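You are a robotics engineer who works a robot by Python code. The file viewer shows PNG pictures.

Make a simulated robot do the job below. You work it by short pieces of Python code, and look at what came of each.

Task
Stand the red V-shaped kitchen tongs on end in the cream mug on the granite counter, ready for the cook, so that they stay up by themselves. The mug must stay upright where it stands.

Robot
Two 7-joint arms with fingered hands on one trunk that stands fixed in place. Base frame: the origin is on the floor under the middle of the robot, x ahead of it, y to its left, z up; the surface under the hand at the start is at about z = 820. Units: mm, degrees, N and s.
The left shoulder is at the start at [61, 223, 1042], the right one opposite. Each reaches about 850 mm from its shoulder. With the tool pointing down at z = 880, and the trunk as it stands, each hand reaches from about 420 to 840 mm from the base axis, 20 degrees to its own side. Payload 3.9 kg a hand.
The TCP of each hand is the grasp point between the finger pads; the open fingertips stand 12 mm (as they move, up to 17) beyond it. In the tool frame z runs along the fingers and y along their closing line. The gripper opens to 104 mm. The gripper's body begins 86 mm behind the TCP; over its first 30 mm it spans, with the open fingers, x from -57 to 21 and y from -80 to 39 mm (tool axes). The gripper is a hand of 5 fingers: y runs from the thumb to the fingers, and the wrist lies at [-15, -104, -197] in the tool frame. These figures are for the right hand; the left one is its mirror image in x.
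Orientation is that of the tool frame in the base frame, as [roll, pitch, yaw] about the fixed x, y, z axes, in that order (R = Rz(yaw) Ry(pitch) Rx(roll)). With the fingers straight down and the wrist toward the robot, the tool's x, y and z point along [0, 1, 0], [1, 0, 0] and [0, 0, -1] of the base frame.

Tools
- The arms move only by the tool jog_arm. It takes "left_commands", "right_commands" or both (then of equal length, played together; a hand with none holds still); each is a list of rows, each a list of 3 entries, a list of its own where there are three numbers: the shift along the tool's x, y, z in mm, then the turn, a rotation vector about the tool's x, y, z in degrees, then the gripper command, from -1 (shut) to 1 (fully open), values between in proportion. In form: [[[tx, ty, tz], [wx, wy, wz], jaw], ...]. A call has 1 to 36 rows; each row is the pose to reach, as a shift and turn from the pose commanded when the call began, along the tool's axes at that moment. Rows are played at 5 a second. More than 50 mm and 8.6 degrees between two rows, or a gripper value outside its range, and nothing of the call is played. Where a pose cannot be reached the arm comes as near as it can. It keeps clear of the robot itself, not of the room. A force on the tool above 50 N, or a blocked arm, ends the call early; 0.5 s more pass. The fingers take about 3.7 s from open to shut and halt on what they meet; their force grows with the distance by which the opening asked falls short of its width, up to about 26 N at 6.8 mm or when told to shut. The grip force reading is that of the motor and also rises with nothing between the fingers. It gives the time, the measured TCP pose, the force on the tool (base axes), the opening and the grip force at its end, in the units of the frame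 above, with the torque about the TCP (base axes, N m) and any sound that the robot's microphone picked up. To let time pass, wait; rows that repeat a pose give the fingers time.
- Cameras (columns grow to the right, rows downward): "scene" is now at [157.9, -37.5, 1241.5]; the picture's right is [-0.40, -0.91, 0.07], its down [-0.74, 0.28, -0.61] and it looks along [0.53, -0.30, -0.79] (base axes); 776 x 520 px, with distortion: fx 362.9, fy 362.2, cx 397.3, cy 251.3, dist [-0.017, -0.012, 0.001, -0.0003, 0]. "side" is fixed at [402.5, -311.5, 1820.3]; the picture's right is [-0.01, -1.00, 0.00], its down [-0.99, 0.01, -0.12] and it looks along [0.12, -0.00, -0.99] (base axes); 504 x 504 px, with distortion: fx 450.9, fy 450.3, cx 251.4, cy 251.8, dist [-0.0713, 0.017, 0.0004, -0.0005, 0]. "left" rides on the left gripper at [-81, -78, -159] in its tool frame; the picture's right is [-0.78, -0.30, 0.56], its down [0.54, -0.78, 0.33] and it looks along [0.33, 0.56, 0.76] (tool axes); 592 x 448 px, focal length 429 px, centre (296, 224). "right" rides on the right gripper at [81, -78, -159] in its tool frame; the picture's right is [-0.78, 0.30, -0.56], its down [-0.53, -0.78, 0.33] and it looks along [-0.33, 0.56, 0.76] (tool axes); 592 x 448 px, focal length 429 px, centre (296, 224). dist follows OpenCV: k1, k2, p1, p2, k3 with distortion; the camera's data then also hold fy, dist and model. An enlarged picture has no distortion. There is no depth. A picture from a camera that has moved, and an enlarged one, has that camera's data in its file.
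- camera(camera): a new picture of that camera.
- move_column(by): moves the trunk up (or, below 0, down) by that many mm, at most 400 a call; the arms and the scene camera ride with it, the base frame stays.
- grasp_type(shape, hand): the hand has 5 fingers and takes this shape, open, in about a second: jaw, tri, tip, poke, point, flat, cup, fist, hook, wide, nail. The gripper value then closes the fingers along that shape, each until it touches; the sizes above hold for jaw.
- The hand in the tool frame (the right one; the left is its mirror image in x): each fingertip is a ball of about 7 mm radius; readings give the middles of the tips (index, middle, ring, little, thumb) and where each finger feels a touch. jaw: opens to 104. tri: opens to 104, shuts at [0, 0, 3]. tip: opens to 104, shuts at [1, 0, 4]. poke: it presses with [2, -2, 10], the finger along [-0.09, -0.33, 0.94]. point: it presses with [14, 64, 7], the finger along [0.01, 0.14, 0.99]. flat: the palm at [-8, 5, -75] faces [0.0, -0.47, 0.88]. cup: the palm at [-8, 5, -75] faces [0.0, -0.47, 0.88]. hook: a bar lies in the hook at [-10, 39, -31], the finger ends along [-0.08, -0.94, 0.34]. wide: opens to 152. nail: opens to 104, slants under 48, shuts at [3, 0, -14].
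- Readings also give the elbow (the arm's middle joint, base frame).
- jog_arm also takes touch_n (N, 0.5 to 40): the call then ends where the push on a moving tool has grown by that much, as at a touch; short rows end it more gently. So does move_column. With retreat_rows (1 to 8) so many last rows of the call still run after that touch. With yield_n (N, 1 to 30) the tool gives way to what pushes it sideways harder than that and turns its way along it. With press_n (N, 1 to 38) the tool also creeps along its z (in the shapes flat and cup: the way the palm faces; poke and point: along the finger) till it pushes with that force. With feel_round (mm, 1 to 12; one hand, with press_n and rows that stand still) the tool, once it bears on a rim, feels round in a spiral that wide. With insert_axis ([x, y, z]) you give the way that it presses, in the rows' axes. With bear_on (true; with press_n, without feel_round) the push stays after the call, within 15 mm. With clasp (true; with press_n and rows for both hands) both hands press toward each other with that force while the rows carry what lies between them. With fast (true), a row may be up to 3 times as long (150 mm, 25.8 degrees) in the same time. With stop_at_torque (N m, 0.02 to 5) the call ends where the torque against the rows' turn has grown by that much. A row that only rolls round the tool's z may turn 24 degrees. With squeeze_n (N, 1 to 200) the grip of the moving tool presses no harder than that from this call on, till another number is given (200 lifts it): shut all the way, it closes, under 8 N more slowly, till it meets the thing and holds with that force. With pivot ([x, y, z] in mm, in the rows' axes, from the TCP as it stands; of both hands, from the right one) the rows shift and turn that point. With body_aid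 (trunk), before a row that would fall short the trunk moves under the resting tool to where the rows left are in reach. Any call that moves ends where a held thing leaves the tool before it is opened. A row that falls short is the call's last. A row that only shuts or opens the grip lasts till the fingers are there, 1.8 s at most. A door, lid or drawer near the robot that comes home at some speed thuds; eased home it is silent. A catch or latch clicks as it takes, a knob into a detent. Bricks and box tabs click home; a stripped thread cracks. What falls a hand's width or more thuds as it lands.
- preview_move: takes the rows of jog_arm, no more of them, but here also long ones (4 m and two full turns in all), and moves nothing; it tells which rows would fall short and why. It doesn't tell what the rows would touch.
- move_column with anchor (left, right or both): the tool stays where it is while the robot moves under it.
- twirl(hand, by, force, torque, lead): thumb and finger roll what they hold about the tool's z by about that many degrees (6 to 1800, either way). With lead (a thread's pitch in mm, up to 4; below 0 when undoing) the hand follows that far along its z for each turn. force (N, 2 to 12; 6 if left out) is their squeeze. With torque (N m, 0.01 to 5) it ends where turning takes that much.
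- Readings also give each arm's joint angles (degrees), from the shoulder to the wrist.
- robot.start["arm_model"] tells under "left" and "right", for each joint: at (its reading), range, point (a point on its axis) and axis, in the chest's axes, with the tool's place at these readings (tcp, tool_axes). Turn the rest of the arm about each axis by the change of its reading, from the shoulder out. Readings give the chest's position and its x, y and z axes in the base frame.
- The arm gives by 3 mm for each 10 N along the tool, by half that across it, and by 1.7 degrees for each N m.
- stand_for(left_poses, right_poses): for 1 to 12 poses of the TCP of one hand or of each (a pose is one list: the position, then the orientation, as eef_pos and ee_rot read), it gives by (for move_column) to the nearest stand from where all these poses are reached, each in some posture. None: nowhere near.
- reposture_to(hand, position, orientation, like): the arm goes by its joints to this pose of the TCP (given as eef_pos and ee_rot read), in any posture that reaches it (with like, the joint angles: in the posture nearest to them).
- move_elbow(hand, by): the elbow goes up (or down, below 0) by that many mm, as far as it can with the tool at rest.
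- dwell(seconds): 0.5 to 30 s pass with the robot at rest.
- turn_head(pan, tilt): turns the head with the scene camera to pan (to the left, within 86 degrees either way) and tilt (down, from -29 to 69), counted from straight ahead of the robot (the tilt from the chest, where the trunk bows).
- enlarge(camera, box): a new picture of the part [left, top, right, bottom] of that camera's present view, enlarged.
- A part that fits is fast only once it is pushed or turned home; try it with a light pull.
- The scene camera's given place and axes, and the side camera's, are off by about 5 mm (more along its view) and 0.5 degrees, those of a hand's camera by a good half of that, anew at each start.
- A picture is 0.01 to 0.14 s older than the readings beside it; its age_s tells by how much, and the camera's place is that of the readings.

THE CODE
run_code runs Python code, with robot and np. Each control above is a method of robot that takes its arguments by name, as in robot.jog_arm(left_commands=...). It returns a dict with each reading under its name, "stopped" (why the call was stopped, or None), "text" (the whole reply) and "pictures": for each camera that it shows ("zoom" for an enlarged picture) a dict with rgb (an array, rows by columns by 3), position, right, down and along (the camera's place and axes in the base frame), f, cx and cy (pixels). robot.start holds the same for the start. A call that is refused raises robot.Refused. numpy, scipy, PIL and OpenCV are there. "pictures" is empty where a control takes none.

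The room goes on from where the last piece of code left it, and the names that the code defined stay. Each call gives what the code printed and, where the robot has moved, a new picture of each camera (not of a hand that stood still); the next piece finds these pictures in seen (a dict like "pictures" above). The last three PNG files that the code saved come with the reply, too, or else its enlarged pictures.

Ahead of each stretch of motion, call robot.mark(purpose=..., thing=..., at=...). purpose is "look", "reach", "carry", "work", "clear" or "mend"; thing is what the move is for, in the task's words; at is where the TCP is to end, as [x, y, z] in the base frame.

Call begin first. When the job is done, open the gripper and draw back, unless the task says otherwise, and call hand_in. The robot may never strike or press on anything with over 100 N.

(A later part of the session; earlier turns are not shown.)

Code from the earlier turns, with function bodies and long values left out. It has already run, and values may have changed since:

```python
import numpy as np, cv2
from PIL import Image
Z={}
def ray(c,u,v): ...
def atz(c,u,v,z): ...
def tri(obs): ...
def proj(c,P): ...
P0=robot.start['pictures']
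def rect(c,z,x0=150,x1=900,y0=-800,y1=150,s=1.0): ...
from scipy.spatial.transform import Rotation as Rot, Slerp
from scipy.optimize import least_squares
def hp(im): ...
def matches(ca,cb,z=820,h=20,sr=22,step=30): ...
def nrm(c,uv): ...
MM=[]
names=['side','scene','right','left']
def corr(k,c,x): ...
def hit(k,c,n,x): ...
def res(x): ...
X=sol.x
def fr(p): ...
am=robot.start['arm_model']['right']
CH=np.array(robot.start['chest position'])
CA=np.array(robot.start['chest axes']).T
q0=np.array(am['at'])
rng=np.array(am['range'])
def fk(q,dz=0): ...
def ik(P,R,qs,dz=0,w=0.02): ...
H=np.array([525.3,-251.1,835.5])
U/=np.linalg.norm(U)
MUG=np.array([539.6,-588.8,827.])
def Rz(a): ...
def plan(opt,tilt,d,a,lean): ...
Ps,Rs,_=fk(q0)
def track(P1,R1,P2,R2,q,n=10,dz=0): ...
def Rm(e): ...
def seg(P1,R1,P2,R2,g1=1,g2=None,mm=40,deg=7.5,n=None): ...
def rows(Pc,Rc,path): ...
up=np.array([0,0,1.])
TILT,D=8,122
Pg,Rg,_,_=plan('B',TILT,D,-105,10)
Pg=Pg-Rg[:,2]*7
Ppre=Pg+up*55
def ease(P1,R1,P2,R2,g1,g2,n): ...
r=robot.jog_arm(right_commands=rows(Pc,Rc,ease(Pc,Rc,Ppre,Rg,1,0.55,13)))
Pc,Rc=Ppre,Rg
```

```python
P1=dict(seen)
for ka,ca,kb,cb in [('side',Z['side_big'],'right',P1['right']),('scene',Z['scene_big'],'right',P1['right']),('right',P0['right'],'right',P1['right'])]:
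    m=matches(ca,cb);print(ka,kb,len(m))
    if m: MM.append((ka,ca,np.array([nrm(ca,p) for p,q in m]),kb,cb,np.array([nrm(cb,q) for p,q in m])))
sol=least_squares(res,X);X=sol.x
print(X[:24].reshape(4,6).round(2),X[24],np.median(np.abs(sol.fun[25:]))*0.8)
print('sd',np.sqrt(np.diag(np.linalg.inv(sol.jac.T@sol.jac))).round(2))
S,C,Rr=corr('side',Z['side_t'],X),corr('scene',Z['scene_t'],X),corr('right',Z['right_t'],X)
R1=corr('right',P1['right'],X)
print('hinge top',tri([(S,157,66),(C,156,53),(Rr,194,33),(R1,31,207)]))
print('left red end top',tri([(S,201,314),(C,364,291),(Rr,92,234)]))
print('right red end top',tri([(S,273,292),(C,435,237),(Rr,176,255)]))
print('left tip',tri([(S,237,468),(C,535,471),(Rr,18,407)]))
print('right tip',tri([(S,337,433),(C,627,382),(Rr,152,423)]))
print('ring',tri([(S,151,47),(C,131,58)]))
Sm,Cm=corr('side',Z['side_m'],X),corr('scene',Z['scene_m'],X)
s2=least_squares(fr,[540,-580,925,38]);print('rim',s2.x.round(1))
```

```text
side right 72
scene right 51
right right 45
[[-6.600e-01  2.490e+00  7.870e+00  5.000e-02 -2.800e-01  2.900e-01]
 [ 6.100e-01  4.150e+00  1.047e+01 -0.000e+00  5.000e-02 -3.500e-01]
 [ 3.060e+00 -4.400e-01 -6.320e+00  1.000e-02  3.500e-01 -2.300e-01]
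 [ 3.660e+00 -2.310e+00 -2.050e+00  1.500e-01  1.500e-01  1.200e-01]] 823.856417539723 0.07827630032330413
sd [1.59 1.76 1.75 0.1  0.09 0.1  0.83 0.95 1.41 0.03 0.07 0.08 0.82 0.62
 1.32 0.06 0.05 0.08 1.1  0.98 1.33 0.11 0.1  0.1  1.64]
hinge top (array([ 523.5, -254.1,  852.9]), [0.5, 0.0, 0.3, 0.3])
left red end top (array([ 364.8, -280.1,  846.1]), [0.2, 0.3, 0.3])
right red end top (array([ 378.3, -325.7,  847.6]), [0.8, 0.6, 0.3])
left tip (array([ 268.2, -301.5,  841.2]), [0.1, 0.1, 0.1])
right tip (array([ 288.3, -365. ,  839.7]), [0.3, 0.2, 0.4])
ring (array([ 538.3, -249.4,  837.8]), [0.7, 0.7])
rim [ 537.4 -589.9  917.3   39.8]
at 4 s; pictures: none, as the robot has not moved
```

```python
H=np.array([523.5,-254.1,838.]);MUG=np.array([537.4,-589.9,830.])
def cur(r):return np.array(r['right_eef_pos']),Rm(r['right_ee_rot'])
def show(r):print('\n'.join(l for l in r['text'].split('\n') if not l.startswith(('left','chest','head','trunk'))),'\nstopped:',r['stopped'])
Pg,Rg,_,_=plan('B',TILT,D,-105,10);Pg=Pg+up*2.5
Pc,Rc=cur(r)
r=robot.jog_arm(right_commands=rows(Pc,Rc,ease(Pc,Rc,Pg,Rg,0.55,0.3,5)));show(r)
if r['stopped'] is None and np.linalg.norm(r['right_wrist_force'])<3:
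    r=robot.jog_arm(right_commands=[[[0,0,0],[0,0,0],-1]]*3,squeeze_n=16);show(r)
print(Pg)
```

```text
clock: 5.4
right_eef_pos: [407.8, -293.1, 843.0]
right_ee_rot: [179.6, -8.1, 17.7]
right_wrist_force: [0.2, -0.5, -0.3]
right_moment: [0.0, -0.01, 0.02]
right_finger_gap: 67.0
right_grip_force: 0.0
right_shape: jaw
right_fingertips: [[5.4, 40.7, 3.6], [-11.1, 41.0, 4.5], [-27.1, 41.1, -0.2], [-41.8, 42.9, -13.2], [0.6, -42.5, 2.7]]
right_joint angles: [-36.9, 134.1, 39.6, 136.4, 74.4, -88.8, 157.3]
right_elbow: [244.9, -448.3, 1190.9]
right joints allow a turn about the tool's z of: [20.0, -30.0] 
stopped: None
clock: 7.9
right_eef_pos: [407.7, -292.4, 841.8]
right_ee_rot: [179.6, -8.0, 17.8]
right_wrist_force: [0.9, 0.0, 0.3]
right_mean force: [0.04, -0.23, 0.31]
right_moment: [-0.03, 0.0, -0.02]
right_finger_gap: 19.5
right_grip_force: 11.2
right_shape: jaw
right_fingertips: [[5.9, 10.8, 1.6], [-11.0, 11.6, 2.0], [-26.9, 22.4, 0.3], [-42.4, 17.6, -13.0], [0.1, -14.1, 1.6]]
right_touch: [[5.0, 5.1, 3.3], [-11.4, 6.0, 1.9], -, -, [1.1, -7.9, 1.5]]
right_joint angles: [-37.0, 134.3, 39.6, 136.3, 74.4, -88.7, 157.4]
right_elbow: [246.8, -450.2, 1188.5]
right joints allow a turn about the tool's z of: [20.0, -30.0] 
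stopped: None
[ 407.4353384 -291.6898168  840.5      ]
at 8 s; pictures: scene, right, side
```

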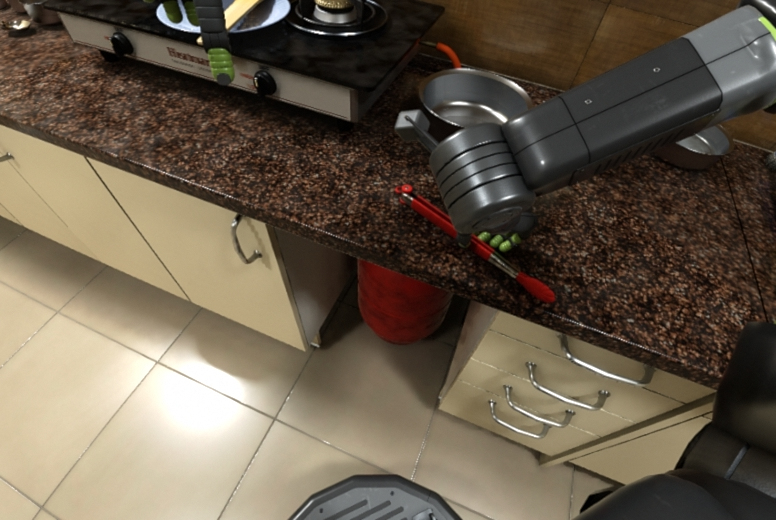

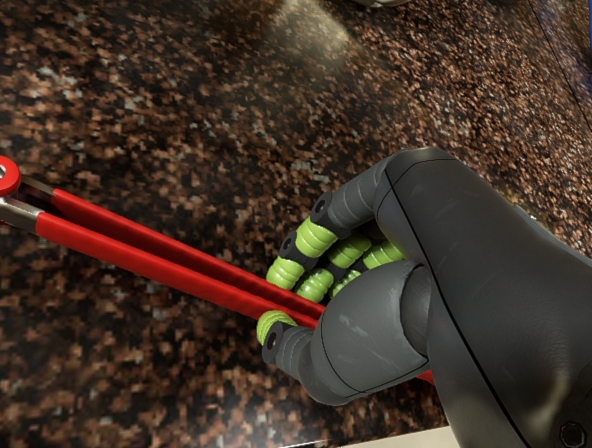

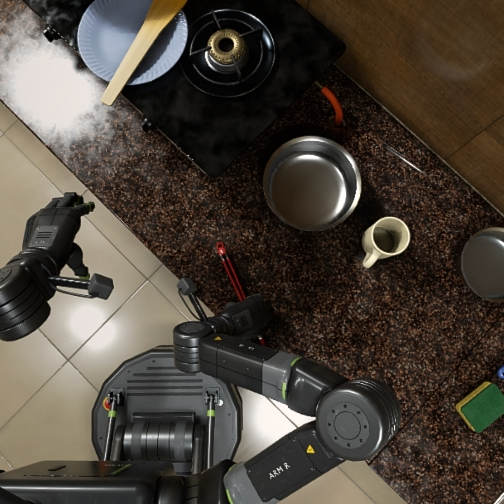

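```python
P2=dict(seen)
Pc,Rc=cur(r)
robot.mark(purpose='carry',thing='red V-shaped kitchen tongs',at=[533,-610,978])
r=robot.jog_arm(right_commands=rows(Pc,Rc,ease(Pc,Rc,Pc+[4,-8,55],Rc,-1,-1,5)));show(r)
z1=robot.enlarge(camera='right',box=[210,220,390,356])['pictures']['zoom']
z2=robot.enlarge(camera='scene',box=[370,130,610,300])['pictures']['zoom']
z3=robot.enlarge(camera='side',box=[170,215,320,365])['pictures']['zoom']
```

```text
clock: 9.5
right_eef_pos: [412.2, -300.0, 897.5]
right_ee_rot: [179.5, -8.1, 17.7]
right_wrist_force: [-0.3, -0.1, -2.4]
right_moment: [-0.01, 0.04, -0.02]
right_finger_gap: 10.3
right_grip_force: 15.7
right_shape: jaw
right_fingertips: [[6.1, 8.3, 3.2], [-11.1, 10.0, 3.6], [-27.4, 16.5, -1.2], [-42.1, 15.9, -13.3], [0.2, -12.7, 1.8]]
right_touch: [[6.2, 4.0, 3.1], [-11.6, 4.5, 4.6], -, -, [0.8, -6.9, 1.8]]
right_joint angles: [-27.6, 131.4, 41.7, 134.7, 82.2, -91.8, 148.3]
right_elbow: [213.2, -458.8, 1209.9]
right joints allow a turn about the tool's z of: [40.0, -40.0] 
stopped: None
at 9 s; pictures: scene, right, side, 021_zoom.png, 022_zoom.png, 023_zoom.png
```

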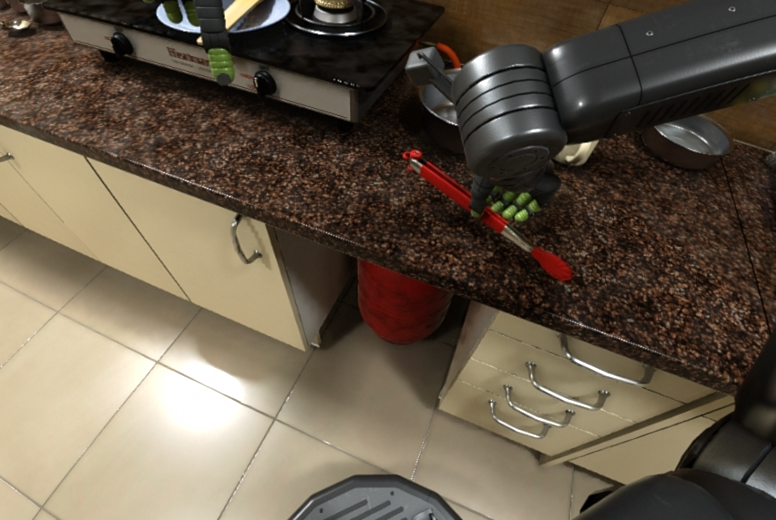

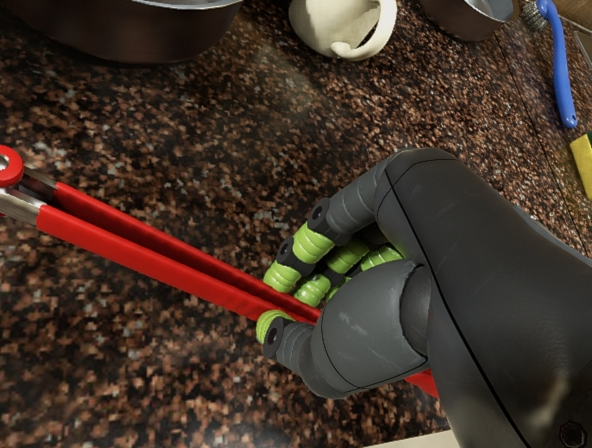

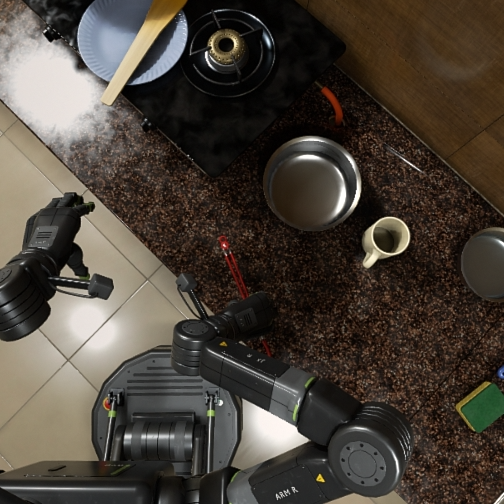

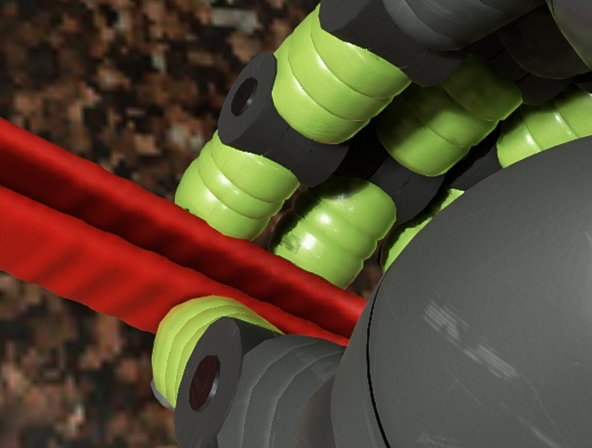

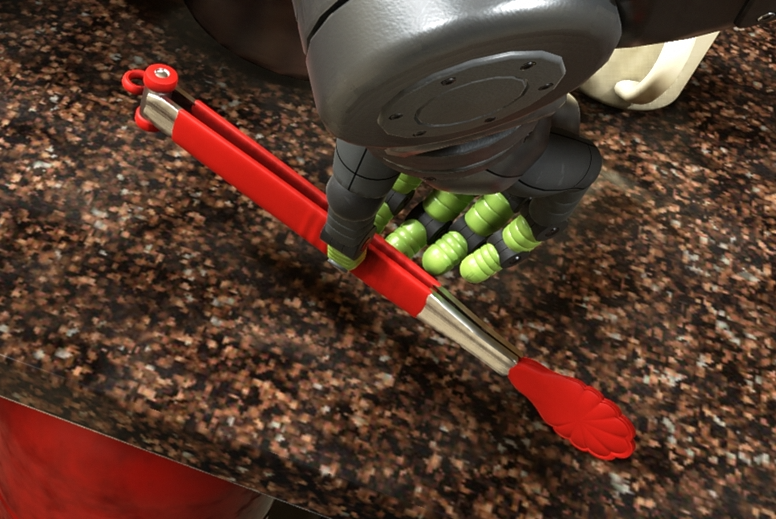

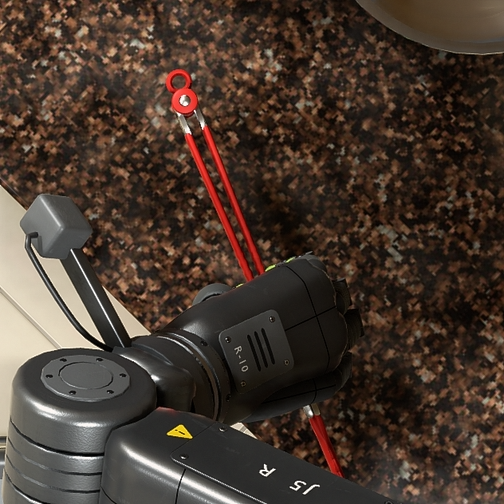

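```python
Pc,Rc=cur(r)
c2,c3=corr('scene',z2,X),corr('side',z3,X)
ht,e=tri([(c2,162,73),(c3,185,101)]);rg,e2=tri([(c2,135,81),(c3,179,81)])
print(ht,e,rg,e2,'tool',(Rc.T@(ht-Pc)).round(1),(Rc.T@(rg-Pc)).round(1))
ring_t=Rc.T@(rg-Pc);grip_t=np.array([0,-1.5,3.])
u_t=(ring_t-grip_t)/np.linalg.norm(ring_t-grip_t);end_t=ring_t+u_t*8;tip_t=ring_t-u_t*274
print(u_t,end_t,'tip px',proj(c2,Pc+Rc@tip_t))
n_t=np.array([0,0,1.])-u_t*u_t[2];n_t/=np.linalg.norm(n_t)
def final(a,lean,e,z):
    h=np.array([np.cos(np.radians(a)),np.sin(np.radians(a)),0]);l=np.radians(lean)
    u2=-up*np.cos(l)-h*np.sin(l);d2=h*np.cos(l)-up*np.sin(l)
    R=np.c_[u2,d2,np.cross(u2,d2)]@np.c_[u_t,n_t,np.cross(u_t,n_t)].T
    return np.r_[MUG[:2],z]+h*e-R@end_t,R
AZ=-100
Pa,Ra=final(AZ,10,-2,940)
n=18;ts=np.linspace(0,1,n+1)[1:];ts=0.5*ts+0.5*(3*ts**2-2*ts**3);sl=Slerp([0,1],Rot.from_matrix([Rc,Ra]))
B1=Pc+[10,-30,130];B2=Pa+[-35,80,25]
path=[((1-t)**3*Pc+3*t*(1-t)**2*B1+3*t*t*(1-t)*B2+t**3*Pa,sl(min(t,1)).as_matrix(),-1) for t in ts]
q=np.array(r['right_joint angles'])
for P,R,g in path:
    q,e=ik(P,R,q)
    print(P.round(),'end',(P+R@end_t).round(),'tip',(P+R@tip_t).round(),'cam',(P+R@[81,-78,-159]).round(),q.round(),round(e,1))
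Pf,Rf=final(AZ,10,6,830);print(Pf,(Pf+Rf@[81,-78,-159]).round())
print(robot.preview_move(right_commands=rows(Pc,Rc,path+seg(Pa,Ra,Pf,Rf,-1)))['text'])
```

```text
[ 525.2 -254.6  913. ] [0.3, 0.3] [ 540.  -249.7  898.5] [0.8, 0.8] tool [122.4  -8.9   1.7] [135.8  -9.2  18.2]
[ 0.99218066 -0.05641853  0.11133055] [143.75415889  -9.67431626  19.13035826] tip px [[634.731195   447.53556357]]
[ 413. -303.  910.] end [ 547. -247.  905.] tip [ 286. -354.  909.] cam [ 447. -203. 1074.] [-27. 132.  42. 133.  83. -93. 144.] 0.0
[ 415. -309.  925.] end [ 547. -248.  912.] tip [ 290. -364.  931.] cam [ 452. -200. 1083.] [-25. 133.  42. 131.  85. -95. 138.] 0.0
[ 419. -318.  942.] end [ 547. -253.  920.] tip [ 296. -377.  957.] cam [ 457. -199. 1092.] [-23. 134.  42. 129.  86. -97. 131.] 0.0
[ 423. -330.  961.] end [ 547. -261.  928.] tip [ 305. -393.  985.] cam [ 464. -201. 1101.] [-21. 134.  41. 126.  86. -99. 123.] 0.0
[ 429. -345.  980.] end [ 547. -273.  936.] tip [ 315. -412. 1015.] cam [ 470. -205. 1109.] [ -19.  135.   40.  123.   86. -100.  114.] 0.0
[ 436. -364.  999.] end [ 547. -289.  942.] tip [ 329. -434. 1046.] cam [ 477. -213. 1115.] [ -18.  135.   39.  120.   84. -101.  105.] 0.0
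[ 445. -386. 1017.] end [ 548. -310.  948.] tip [ 344. -458. 1076.] cam [ 484. -225. 1119.] [ -16.  136.   37.  117.   81. -101.   95.] 0.0
[ 454. -410. 1034.] end [ 548. -334.  953.] tip [ 362. -483. 1105.] cam [ 490. -240. 1120.] [ -15.  136.   34.  113.   78. -101.   85.] 0.0
[ 464. -436. 1049.] end [ 548. -362.  956.] tip [ 382. -508. 1131.] cam [ 496. -257. 1119.] [-14. 136.  32. 110.  74. -99.  75.] 0.0
[ 475. -463. 1061.] end [ 548. -392.  958.] tip [ 402. -532. 1154.] cam [ 500. -278. 1116.] [-14. 136.  30. 107.  70. -97.  66.] 0.0
[ 486. -490. 1072.] end [ 548. -423.  958.] tip [ 423. -555. 1174.] cam [ 503. -299. 1110.] [-14. 135.  27. 104.  66. -94.  58.] 0.0
[ 496. -515. 1079.] end [ 547. -454.  958.] tip [ 443. -576. 1190.] cam [ 504. -322. 1103.] [-14. 135.  25. 102.  62. -91.  51.] 0.0
[ 505. -538. 1085.] end [ 546. -484.  956.] tip [ 463. -593. 1202.] cam [ 504. -344. 1094.] [-15. 134.  23. 100.  58. -88.  45.] 0.0
[ 514. -559. 1087.] end [ 544. -512.  953.] tip [ 481. -608. 1211.] cam [ 503. -364. 1084.] [-15. 133.  21.  98.  54. -84.  39.] 0.0
[ 521. -577. 1088.] end [ 543. -536.  950.] tip [ 496. -619. 1216.] cam [ 502. -383. 1074.] [-16. 132.  20.  97.  51. -81.  35.] 0.0
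[ 527. -591. 1087.] end [ 541. -557.  947.] tip [ 510. -627. 1218.] cam [ 499. -400. 1064.] [-16. 132.  19.  96.  47. -79.  32.] 0.0
[ 532. -602. 1086.] end [ 539. -575.  943.] tip [ 521. -633. 1219.] cam [ 496. -413. 1054.] [-17. 131.  17.  95.  45. -76.  29.] 0.0
[ 535. -610. 1084.] end [ 538. -588.  940.] tip [ 529. -636. 1218.] cam [ 494. -424. 1047.] [-17. 130.  17.  95.  42. -75.  27.] 0.0
[ 533.95965679 -618.03538     973.61423964] [ 492. -431.  937.]
every row is in reach
right fingertips at the last pose, as now bent (base frame): [[543.0, -621.0, 967.0], [543.0, -627.0, 983.0], [548.0, -627.0, 1000.0], [548.0, -620.0, 1018.0], [522.0, -617.0, 972.0]]
at 9 s; pictures: scene, side
```

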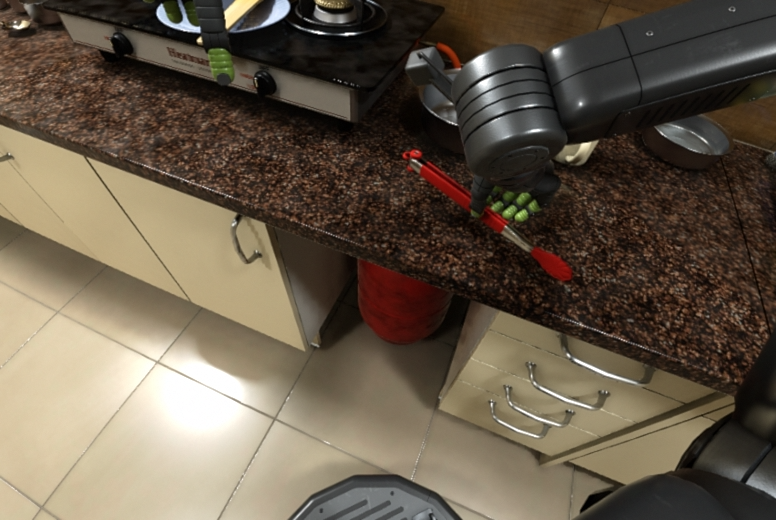

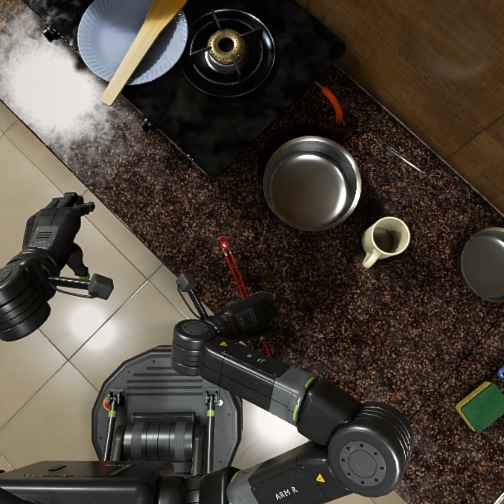

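```python
robot.mark(purpose='carry',thing='red V-shaped kitchen tongs',at=Pf.round().tolist())
r=robot.jog_arm(right_commands=rows(Pc,Rc,path));show(r)
P3=dict(r['pictures'])
Pc,Rc=cur(r);print('end',Pc+Rc@end_t)
z1=robot.enlarge(camera='right',box=[0,60,240,242])['pictures']['zoom']
z2=robot.enlarge(camera='scene',box=[490,20,700,175])['pictures']['zoom']
z3=robot.enlarge(camera='side',box=[350,185,470,305])['pictures']['zoom']
```

```text
clock: 11.4
right_eef_pos: [444.7, -385.5, 1017.8]
right_ee_rot: [167.2, 20.2, 34.4]
right_wrist_force: [0.3, -0.9, 0.4]
right_moment: [0.03, 0.02, -0.01]
right_finger_gap: 0.1
right_grip_force: 5.3
right_shape: jaw
right_fingertips: [[5.6, 4.9, 5.0], [-11.1, 3.7, 4.1], [-27.8, 12.7, -0.5], [-41.8, 12.0, -13.1], [0.4, -8.6, 2.9]]
right_joint angles: [-16.9, 135.2, 38.2, 116.9, 81.2, -102.6, 94.5]
right_elbow: [185.4, -444.6, 1250.3]
right joints allow a turn about the tool's z of: [30.0, -190.0]
stopped in row 8 (right hand): the held thing left the tool; the commanded pose is now the measured one 
stopped: stopped in row 8 (right hand): the held thing left the tool; the commanded pose is now the measured one
end [ 547.15695194 -309.04942881  948.64290085]
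at 11 s; pictures: scene, right, side, 028_zoom.png, 029_zoom.png, 030_zoom.png
```

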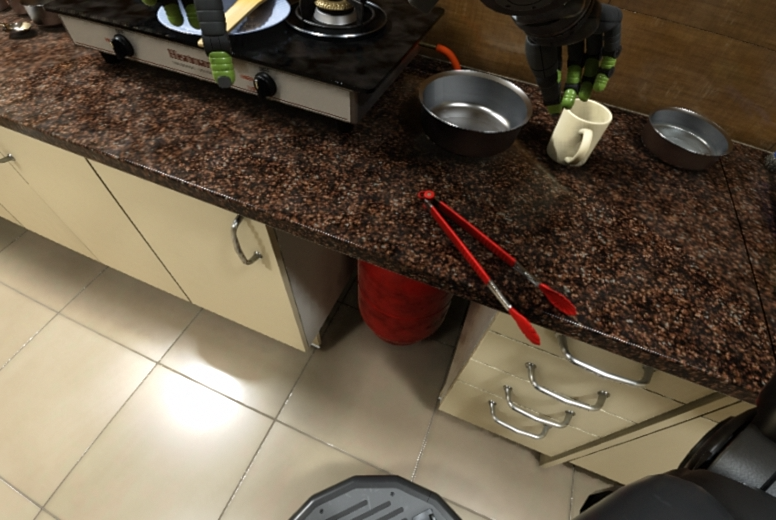

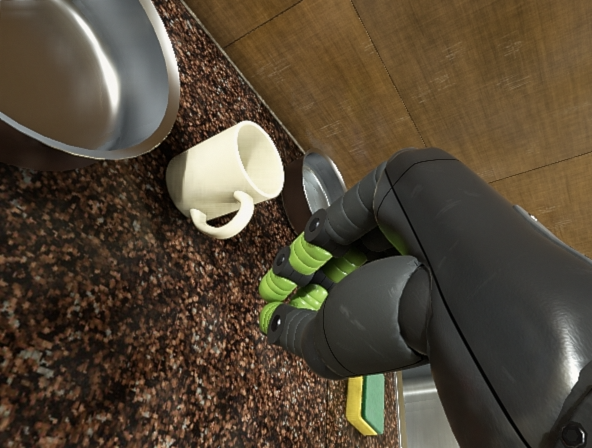

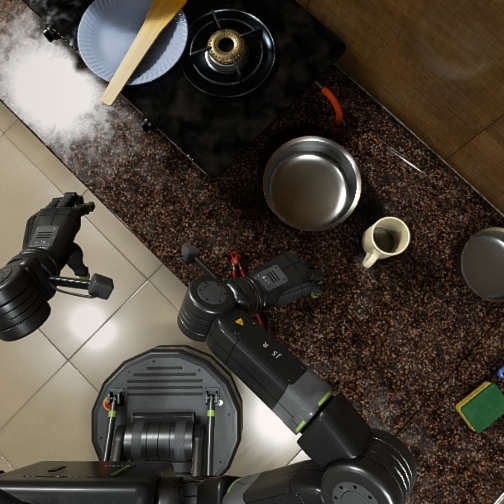

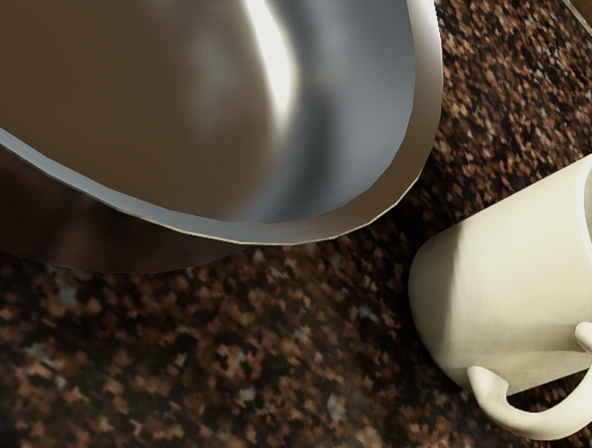

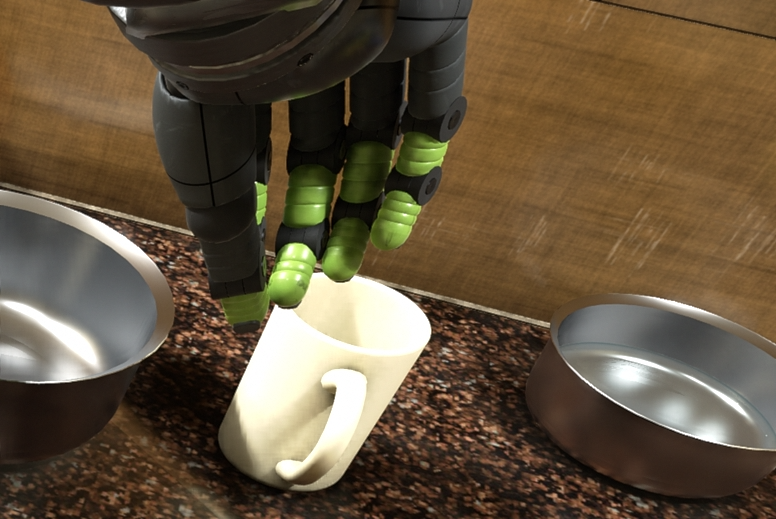

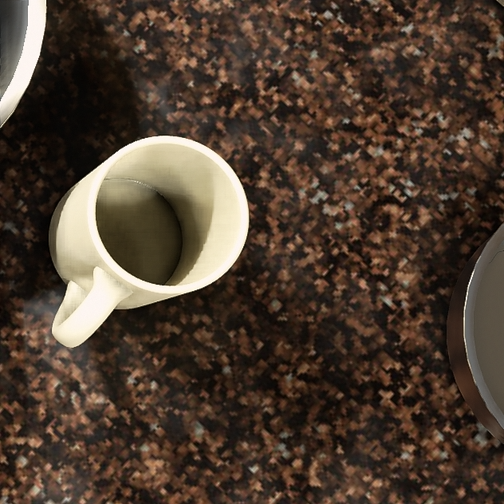

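```python
print(r['text'])
za=robot.enlarge(camera='scene',box=[390,180,610,355])['pictures']['zoom']
zb=robot.enlarge(camera='side',box=[190,235,340,385])['pictures']['zoom']
zc=robot.enlarge(camera='right',box=[140,105,320,245])['pictures']['zoom']
```

```text
clock: 11.4
left_eef_pos: [514.2, -33.6, 1090.4]
left_ee_rot: [-180.0, -0.2, 90.0]
left_wrist_force: [1.1, -0.1, 1.1]
left_moment: [0.05, -0.04, 0.0]
left_finger_gap: 103.5
left_grip_force: 0.2
left_shape: jaw
left_fingertips: [[-6.7, 57.6, 2.9], [11.1, 59.1, 4.5], [27.6, 60.0, 0.3], [43.0, 57.1, -18.4], [-0.2, -60.3, 2.4]]
left_joint angles: [123.4, 9.7, -73.6, 85.9, -105.0, 102.6, -107.4]
left_elbow: [358.6, 260.1, 1175.5]
right_eef_pos: [444.7, -385.5, 1017.8]
right_ee_rot: [167.2, 20.2, 34.4]
right_wrist_force: [0.3, -0.9, 0.4]
right_moment: [0.03, 0.02, -0.01]
right_finger_gap: 0.1
right_grip_force: 5.3
right_shape: jaw
right_fingertips: [[5.6, 4.9, 5.0], [-11.1, 3.7, 4.1], [-27.8, 12.7, -0.5], [-41.8, 12.0, -13.1], [0.4, -8.6, 2.9]]
right_joint angles: [-16.9, 135.2, 38.2, 116.9, 81.2, -102.6, 94.5]
right_elbow: [185.4, -444.6, 1250.3]
right joints allow a turn about the tool's z of: [30.0, -190.0]
trunk travel left (down, up): [-167.0, 224.0]
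chest position: [23.6, -0.8, 1048.7]
chest axes: [[0.9837, 0.0003, -0.1798], [0.0, 1.0, 0.0015], [0.1798, -0.0015, 0.9837]]
head pan, tilt: [-24.2, 42.9]
stopped in row 8 (right hand): the held thing left the tool; the commanded pose is now the measured one
at 11 s; pictures: 032_zoom.png, 033_zoom.png, 034_zoom.png
```

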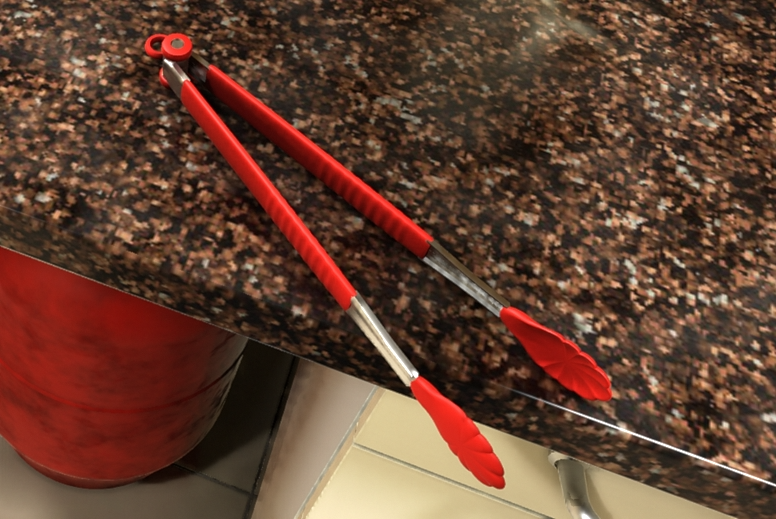

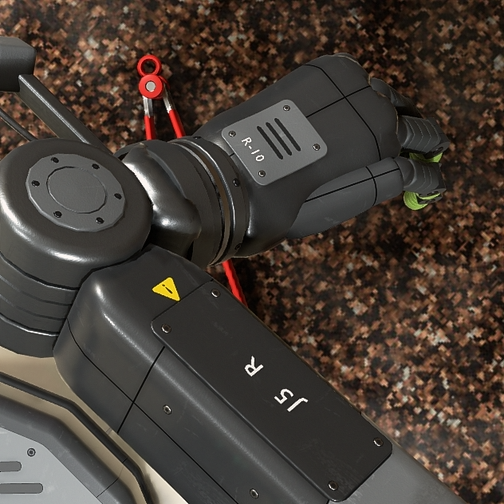

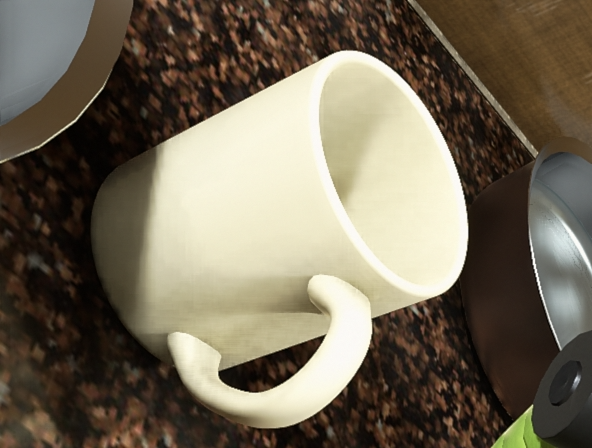

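```python
for ka,ca,kb,cb in [('side',Z['side_big'],'right',P3['right']),('right',P1['right'],'right',P3['right']),('side',Z['side_big'],'right',P2['right'])]:
    m=matches(ca,cb);print(ka,kb,len(m))
    if m: MM.append((ka,ca,np.array([nrm(ca,p) for p,q in m]),kb,cb,np.array([nrm(cb,q) for p,q in m])))
sol=least_squares(res,X);X=sol.x
np.set_printoptions(suppress=True)
print(X[:24].reshape(4,6).round(2),X[24],np.median(np.abs(sol.fun[25:]))*0.8)
Sm,Cm=corr('side',Z['side_m'],X),corr('scene',Z['scene_m'],X)
s2=least_squares(fr,[540,-580,925,38]);print('rim',s2.x.round(1))
ZC=X[24]
ca,cb=corr('scene',za,X),corr('side',zb,X)
ht,e=tri([(ca,177,44),(cb,151,86)]);print('hinge',ht,e,'ring',tri([(ca,157,46),(cb,149,66)]))
obs={'lred':((356,293),46.1),'rred':((433,238),47.6),'lmet':((421,375),43),'rmet':((510,305),43.5),'ltip':((504,486),41),'rtip':((611,395),39.7)}
pts={}
for k,(uv,z) in obs.items():
    pts[k]=atz(ca,*uv,800+z+ZC-823.9);print(k,pts[k].round(1),np.linalg.norm((pts[k]-ht)[:2]).round(1))
print('before', [np.linalg.norm(np.array(p)-[523.5,-254.1]).round(1) for p in[(364.8,-280.1),(378.3,-325.7),(268.2,-301.5),(288.3,-365)]])
S=corr('side',Z['side_t'],X)
E1,E2=atz(S,0,168,ZC),atz(S,338,504,ZC);print(E1,E2)
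ne=np.cross(E2-E1,up);ne/=np.linalg.norm(ne)
mid=(pts['ltip']+pts['rtip'])/2;U=(ht-mid)*[1,1,0];U/=np.linalg.norm(U);print(U,np.degrees(np.arctan2(U[1],U[0])))
for d in(100,120,140):print(d,(ht-U*d-E1)@ne)
for k in pts:print(k,(pts[k]-E1)@ne)
```

```text
Traceback (most recent call last):
  File "code14", line 2, in <module>
    for ka,ca,kb,cb in [('side',Z['side_big'],'right',P3['right']),('right',P1['right'],'right',P3['right']),('side',Z['side_big'],'right',P2['right'])]:
                                                      ~~^^^^^^^^^
KeyError: 'right'
at 11 s; pictures: none, as the robot has not moved
```

```python
print(seen.keys())
P3={'right':robot.camera(camera='right')['pictures']['right']}
for ka,ca,kb,cb in [('side',Z['side_big'],'right',P3['right']),('right',P1['right'],'right',P3['right']),('side',Z['side_big'],'right',P2['right'])]:
    m=matches(ca,cb);print(ka,kb,len(m))
    if m: MM.append((ka,ca,np.array([nrm(ca,p) for p,q in m]),kb,cb,np.array([nrm(cb,q) for p,q in m])))
sol=least_squares(res,X);X=sol.x
np.set_printoptions(suppress=True)
print(X[:24].reshape(4,6).round(2),X[24],np.median(np.abs(sol.fun[25:]))*0.8)
Sm,Cm=corr('side',Z['side_m'],X),corr('scene',Z['scene_m'],X)
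s2=least_squares(fr,[540,-580,925,38]);print('rim',s2.x.round(1))
ZC=X[24]
ca,cb=corr('scene',za,X),corr('side',zb,X)
ht,e=tri([(ca,177,44),(cb,151,86)]);print('hinge',ht,e,'ring',tri([(ca,157,46),(cb,149,66)]))
obs={'lred':((356,293),46.1),'rred':((433,238),47.6),'lmet':((421,375),43),'rmet':((510,305),43.5),'ltip':((504,486),41),'rtip':((611,395),39.7)}
pts={}
for k,(uv,z) in obs.items():
    pts[k]=atz(ca,*uv,800+z+ZC-823.9);print(k,pts[k].round(1),np.linalg.norm((pts[k]-ht)[:2]).round(1))
print('before', [np.linalg.norm(np.array(p)-[523.5,-254.1]).round(1) for p in[(364.8,-280.1),(378.3,-325.7),(268.2,-301.5),(288.3,-365)]])
S=corr('side',Z['side_t'],X)
E1,E2=atz(S,0,168,ZC),atz(S,338,504,ZC);print(E1,E2)
ne=np.cross(E2-E1,up);ne/=np.linalg.norm(ne)
mid=(pts['ltip']+pts['rtip'])/2;U=(ht-mid)*[1,1,0];U/=np.linalg.norm(U);print(U,np.degrees(np.arctan2(U[1],U[0])))
for d in(100,120,140):print(d,(ht-U*d-E1)@ne)
for k in pts:print(k,(pts[k]-E1)@ne)
```

```text
dict_keys(['scene', 'right', 'left', 'side'])
side right 73
right right 51
side right 36
[[-4.33  1.69  4.48 -0.06 -0.07  0.04]
 [ 0.43  8.83  9.63 -0.02  0.02 -0.54]
 [ 3.41  1.66 -5.77 -0.04  0.11 -0.47]
 [ 3.82 -0.09 -0.55 -0.05  0.18 -0.01]] 817.9762216519629 0.14654572604985805
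rim [ 538.4 -592.6  912.4   40.2]
hinge [ 498.4 -271.7  848.2] [0.1, 0.1] ring (array([ 513.3, -269.7,  833.7]), [0.4, 0.4])
lred [ 335.8 -281.8  840.2] 162.9
rred [ 348.5 -332.3  841.7] 161.6
lmet [ 291.2 -287.7  837.1] 207.8
rmet [ 306.3 -347.1  837.6] 206.3
ltip [ 236.7 -291.7  835.1] 262.5
rtip [ 253.6 -363.5  833.8] 261.5
before [np.float64(160.8), np.float64(161.9), np.float64(259.7), np.float64(260.0)]
[ 459.75029061 -147.71154677  817.97622165] [ 239.3868379  -367.27321127  817.97622165]
[0.97647384 0.21563589 0.        ] 12.452836512576011
100 -61.46669027358993
120 -50.73756111011727
140 -40.00843194664467
lred -7.548644693590151
rred -52.23039260656842
lmet 19.84184418846791
rmet -32.958160977780096
ltip 55.432046499775254
rtip -7.350135465498028
at 11 s; pictures: none, as the robot has not moved
```

```python
import os
print(sorted(os.listdir('.')))
im=Image.open('022_zoom.png');print(im.info)
print(Image.open('021_zoom.png').info)
```

```text
['.link', '.mark', '.new', '.shown', 'now.json', 'pics', 'printed.txt', 'rect.png']
Traceback (most recent call last):
  File "code16", line 4, in <module>
    im=Image.open('022_zoom.png');print(im.info)
FileNotFoundError: [Errno 2] No such file or directory: '022_zoom.png'
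at 11 s; pictures: none, as the robot has not moved
```

```python
print(sorted(os.listdir('pics')))
for n_ in('021','022','023'):
    print(Image.open(f'pics/{n_}_zoom.png').info)
```

```text
['000_left.json', '000_left.png', '000_right.json', '000_right.png', '000_scene.json', '000_scene.png', '000_side.json', '000_side.png', '001_left.json', '001_left.png', '001_right.json', '001_right.png', '001_scene.json', '001_scene.png', '001_side.json', '001_side.png', '002_zoom.json', '002_zoom.png', '003_zoom.json', '003_zoom.png', '004_zoom.json', '004_zoom.png', '005_zoom.json', '005_zoom.png', '006_zoom.json', '006_zoom.png', '007_zoom.json', '007_zoom.png', '008_zoom.json', '008_zoom.png', '009_zoom.json', '009_zoom.png', '010_zoom.json', '010_zoom.png', '014_left.json', '014_left.png', '014_right.json', '014_right.png', '014_scene.json', '014_scene.png', '014_side.json', '014_side.png', '016_left.json', '016_left.png', '016_right.json', '016_right.png', '016_scene.json', '016_scene.png', '016_side.json', '016_side.png', '019_left.json', '019_left.png', '019_right.json', '019_right.png', '019_scene.json', '019_scene.png', '019_side.json', '019_side.png', '021_zoom.json', '021_zoom.png', '022_zoom.json', '022_zoom.png', '023_zoom.json', '023_zoom.png', '024_left.json', '024_left.png', '024_right.json', '024_right.png', '024_scene.json', '024_scene.png', '024_side.json', '024_side.png', '026_left.json', '026_left.png', '026_right.json', '026_right.png', '026_scene.json', '026_scene.png', '026_side.json', '026_side.png', '028_zoom.json', '028_zoom.png', '029_zoom.json', '029_zoom.png', '030_zoom.json', '030_zoom.png', '031_left.json', '031_left.png', '031_right.json', '031_right.png', '031_scene.json', '031_scene.png', '031_side.json', '031_side.png', '032_zoom.json', '032_zoom.png',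 '033_zoom.json', '033_zoom.png', '034_zoom.json', '034_zoom.png', '035_right.json', '035_right.png']
{}
{}
{}
at 11 s; pictures: none, as the robot has not moved
```

```python
import json
def load(n):
    c=json.load(open(f'pics/{n}.json'));c={k:(np.array(v) if isinstance(v,list) else v) for k,v in c.items()}
    c['rgb']=np.array(Image.open(f'pics/{n}.png').convert('RGB'));return c
g1,g2,g3=load('021_zoom'),load('022_zoom'),load('023_zoom')
print({k:v for k,v in g1.items() if k!='rgb'})
def refit():
    keys=sorted({tuple(c['position']) for m in MM for k,c in((m[0],m[1]),(m[3],m[4])) if k in('right','left')})
    def hit2(k,c,n,x):
        if k in('right','left'):
            j=25+6*keys.index(tuple(c['position']));y=x[:25].copy();i=names.index(k)*6;y[i:i+6]+=x[j:j+6]
            return hit(k,c,n,y)
        return hit(k,c,n,x)
    s2_=np.tile([1,1,1,.2,.2,.2],len(keys))
    sg=np.array([3.5,3.5,7,.35,.35,.35]*2+[2,2,4,.2,.2,.2]*2)
    def f(x):
        r=[x[:24]/sg,[(x[24]-820)/4],x[25:]/s2_]
        for ka,ca,na,kb,cb,nb in MM:
            e=(hit2(ka,ca,na,x)-hit2(kb,cb,nb,x))[:,:2].ravel()/0.4
            r.append(np.sign(e)*np.sqrt(2*(np.sqrt(1+e*e)-1)))
        return np.concatenate(r)
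    s=least_squares(f,np.r_[X,np.zeros(6*len(keys))])
    print(s.x[:24].reshape(4,6).round(2),s.x[24],'sd',np.sqrt(np.linalg.inv(s.jac.T@s.jac)[24,24]));print(keys,s.x[25:].reshape(-1,6).round(2),np.median(np.abs(s.fun[60:]))*.4)
    return s.x[:25]
X=refit()
Pl,Rl=np.array([412.2,-300.0,897.5]),Rm([179.5,-8.1,17.7])
tips=np.array([[6.1,8.3,3.2],[-11.1,10.0,3.6],[-27.4,16.5,-1.2],[-42.1,15.9,-13.3],[0.2,-12.7,1.8]])
for nm,k,g,box,s_ in(('a','right',g1,(0,0,592,448),1.5),('b','scene',g2,(260,140,560,340),3.5)):
    c=corr(k,g,X);im=cv2.resize(g['rgb'][box[1]:box[3],box[0]:box[2]],None,fx=s_,fy=s_,interpolation=cv2.INTER_CUBIC)
    for t in tips:
        P=Pl+Rl@t;uv=(proj(c,P)[0]-box[:2])*s_;rad=7*c['f']/((P-c['position'])@c['along'])*s_
        cv2.circle(im,tuple(int(v) for v in uv),int(rad),(0,255,255),1);cv2.circle(im,tuple(int(v) for v in uv),2,(0,0,255),-1)
    Image.fromarray(im).save(f'ov_{nm}.png')
c2,c3=corr('scene',g2,X),corr('side',g3,X)
for nm,o in(('hinge top',[(c2,162,73),(c3,185,101)]),('ring',[(c2,135,81),(c3,179,81)]),('metal end top',[(c2,523,357),(c3,314,417)])):
    p,e=tri(o);print(nm,(Rl.T@(p-Pl)).round(1),e)
```

```text
{'position': array([ 442.3, -206.1, 1065. ]), 'right': array([-0.7182, -0.5353,  0.4446]), 'down': array([-0.6945,  0.5912, -0.41  ]), 'along': array([-0.0434, -0.6033, -0.7963]), 'f': 1411.7, 'cx': 282.8, 'cy': 13.5, 'age_s': 0.034}
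[[-1.    2.61  5.31  0.11 -0.35  0.22]
 [-1.05  6.52  9.66  0.01 -0.03 -0.41]
 [ 1.52 -0.03 -6.39 -0.01  0.24 -0.25]
 [ 2.21 -1.4  -0.63  0.02  0.    0.06]] 820.3579088608825 sd 1.7313048179744803
[(np.float64(229.2), np.float64(-305.5), np.float64(1225.3)), (np.float64(436.6), np.float64(-113.8), np.float64(1248.6)), (np.float64(438.2), np.float64(-197.1), np.float64(1065.1)), (np.float64(438.7), np.float64(-198.5), np.float64(1008.6)), (np.float64(484.3), np.float64(-224.8), np.float64(1116.2))] [[ 0.07  0.    0.22  0.09  0.07 -0.03]
 [ 0.55 -0.35 -0.04  0.02  0.    0.06]
 [-0.95  0.83  0.35 -0.01  0.08 -0.07]
 [ 0.12 -0.86 -0.34  0.06  0.14  0.  ]
 [ 1.14  0.02 -0.63 -0.15 -0.06 -0.15]] 0.07195243964877622
hinge top [123.7 -10.3   4.8] [0.3, 0.3]
ring [137.2 -10.7  21.5] [0.9, 0.9]
metal end top [-82.1   3.1  -6.1] [0.1, 0.1]
at 11 s; pictures: ov_a.png, ov_b.png
```

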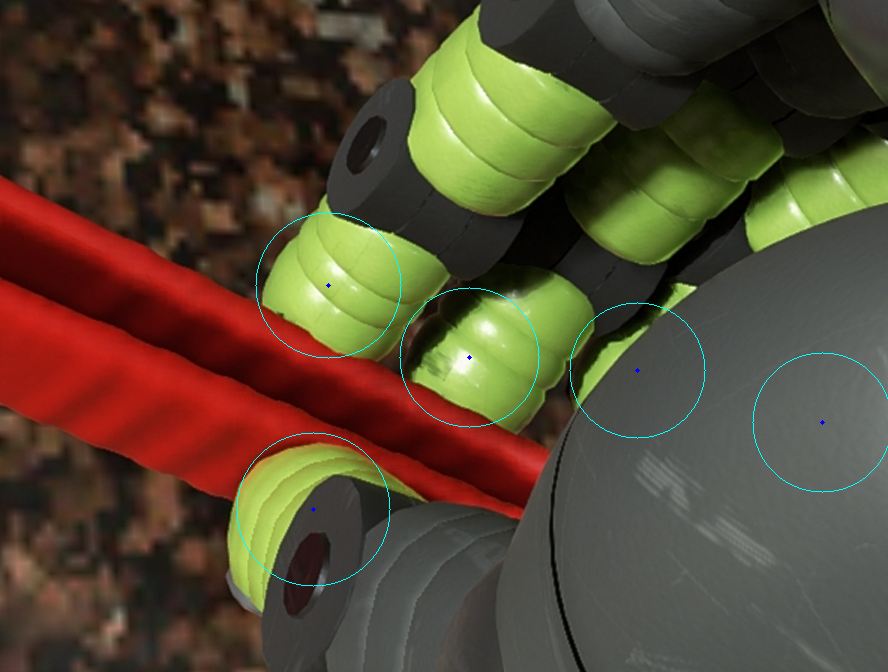

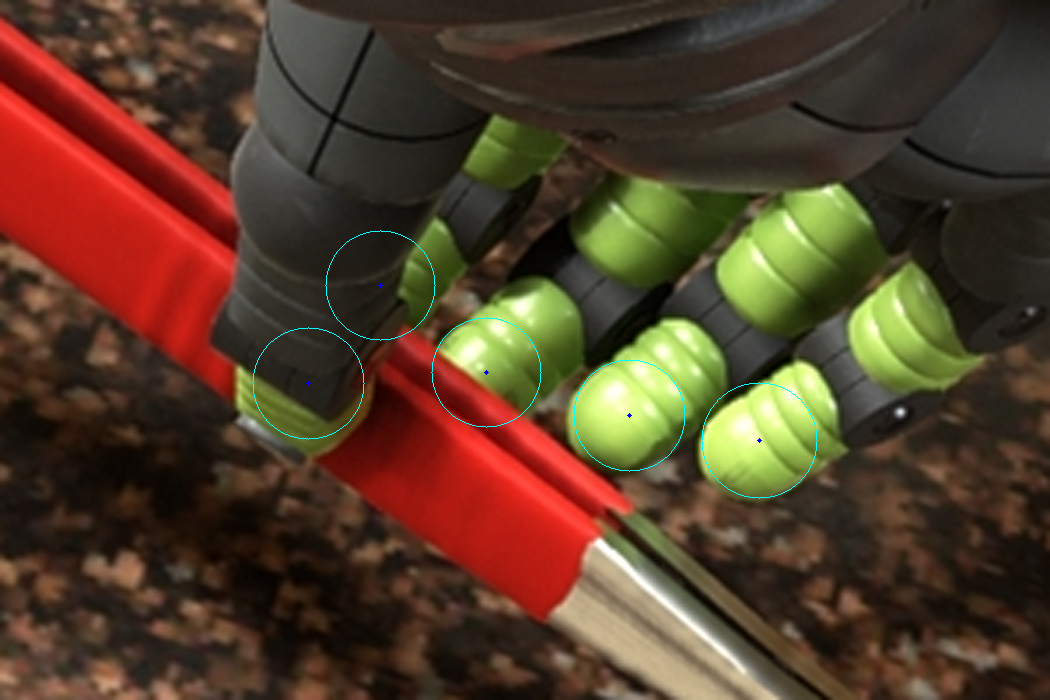

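```python
ZC=X[24]
Sm,Cm=corr('side',Z['side_m'],X),corr('scene',Z['scene_m'],X)
s2=least_squares(fr,[540,-580,925,38]);print('rim',s2.x.round(1));MUG=np.r_[s2.x[:2],ZC+6]
# tongs' shape from the start pictures, fitted to the new ones
S,C,Rr=corr('side',Z['side_t'],X),corr('scene',Z['scene_t'],X),corr('right',Z['right_t'],X)
M0={'h':tri([(S,157,66),(C,156,53),(Rr,194,33)])[0],'ring':tri([(S,151,47),(C,131,58)])[0],
'lred':tri([(S,201,314),(C,364,291),(Rr,92,234)])[0],'rred':tri([(S,273,292),(C,435,237),(Rr,176,255)])[0],
'lmet':tri([(S,216,382),(C,437,370),(Rr,60,306)])[0],'rmet':tri([(S,301,354),(C,516,299),(Rr,167,326)])[0],
'ltip':tri([(S,237,468),(C,535,471),(Rr,18,407)])[0],'rtip':tri([(S,337,433),(C,627,382),(Rr,152,423)])[0]}
print(M0)
ca,cb=corr('scene',za,X),corr('side',zb,X)
ob=[(ca,k,v[0]) for k,v in obs.items()]+[(ca,'h',(177,44)),(ca,'ring',(157,46)),(cb,'h',(151,86)),(cb,'ring',(149,66))]
def tp(p,P):return Rot.from_rotvec(p[3:]).apply(P-M0['h'])+M0['h']+p[:3]
st=least_squares(lambda p:np.concatenate([proj(c,tp(p,M0[k]))[0]-uv for c,k,uv in ob]+[[(tp(p,M0['rtip'])[2]-M0['rtip'][2])/1.5]]),[-25,-18,0,0,0,-.08])
print(st.fun.round(1));M1={k:tp(st.x,v).round(1) for k,v in M0.items()};print(M1)
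mid=(M1['ltip']+M1['rtip'])/2;U=(M1['ring']-mid)*[1,1,0];U/=np.linalg.norm(U);H=M1['ring']-15.5*U
print('heading',np.degrees(np.arctan2(U[1],U[0])),'roll change',np.degrees(st.x[3:]@U))
def grasp(tilt,roll,d,z):
    _,R,_,_=plan('B',tilt,d,0,0);R=Rot.from_rotvec(-U*np.radians(roll)).as_matrix()@R
    P=H-U*d;P[2]=z;return P,R
Pg,Rg=grasp(4,7,116,836);print(Pg,Rg.round(3))
Ppre=Pg+up*45
Pc,Rc=cur(r)
path=ease(Pc,Rc,Ppre,Rg,0.2,0.2,11)
pv=robot.preview_move(right_commands=rows(Pc,Rc,path+seg(Ppre,Rg,Pg,Rg,0.2)));print(pv['text'])
if pv['text'].startswith('every row') and Rg[2,1]>0:
    robot.mark(purpose='mend',thing='red V-shaped kitchen tongs',at=Pg.round().tolist())
    r=robot.jog_arm(right_commands=rows(Pc,Rc,path),squeeze_n=200);show(r)
```

```text
rim [ 539.2 -590.   914.4   40. ]
{'h': array([ 524.6, -252.3,  849.4]), 'ring': array([ 539.7, -247.5,  834.4]), 'lred': array([ 364.9, -278.6,  842.7]), 'rred': array([ 378.5, -324.5,  844.1]), 'lmet': array([ 321.2, -287.8,  839.7]), 'rmet': array([ 338.8, -342.2,  840. ]), 'ltip': array([ 267.7, -300.2,  837.9]), 'rtip': array([ 287.9, -364.1,  836.3])}
[-0.1  1.   1.   2.2 -2.7  1.  -0.6  1.   1.9 -2.5  1.8  0.4 -0.3  0.1
 -0.2 -1.2 -0.3 -0.6 -0.  -2.7  0.7]
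{'h': array([ 500.6, -270.2,  850.1]), 'ring': array([ 516.7, -268.6,  835.5]), 'lred': array([ 339.5, -282.4,  837.9]), 'rred': array([ 348.5, -328.9,  845.3]), 'lmet': array([ 295.3, -287.9,  833.7]), 'rmet': array([ 307.5, -343.3,  841.2]), 'ltip': array([ 241. , -295.5,  830.4]), 'rtip': array([ 255. , -360.7,  837.3])}
heading 12.48590306219332 roll change -7.1807466220316005
[ 388.31007626 -297.0302213   836.        ] [[ 0.972  0.215  0.094]
 [ 0.224 -0.969 -0.104]
 [ 0.069  0.122 -0.99 ]]
every row is in reach
right fingertips at the last pose, as now bent (base frame): [[395.0, -302.0, 831.0], [379.0, -304.0, 831.0], [365.0, -316.0, 835.0], [348.0, -316.0, 847.0], [387.0, -290.0, 831.0]]
clock: 14.1
right_eef_pos: [389.0, -298.0, 881.8]
right_ee_rot: [172.9, -3.9, 12.8]
right_wrist_force: [0.8, -0.1, -0.1]
right_moment: [0.01, -0.03, 0.0]
right_finger_gap: 62.6
right_grip_force: 0.1
right_shape: jaw
right_fingertips: [[6.2, 38.6, 4.1], [-10.9, 37.5, 4.6], [-27.7, 38.9, 0.2], [-42.8, 41.5, -12.5], [-0.1, -39.1, 2.5]]
right_joint angles: [-33.2, 140.2, 42.0, 135.6, 85.9, -96.8, 159.8]
right_elbow: [250.0, -423.0, 1223.9]
right joints allow a turn about the tool's z of: [20.0, -20.0] 
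stopped: None
at 14 s; pictures: scene, right, side
```

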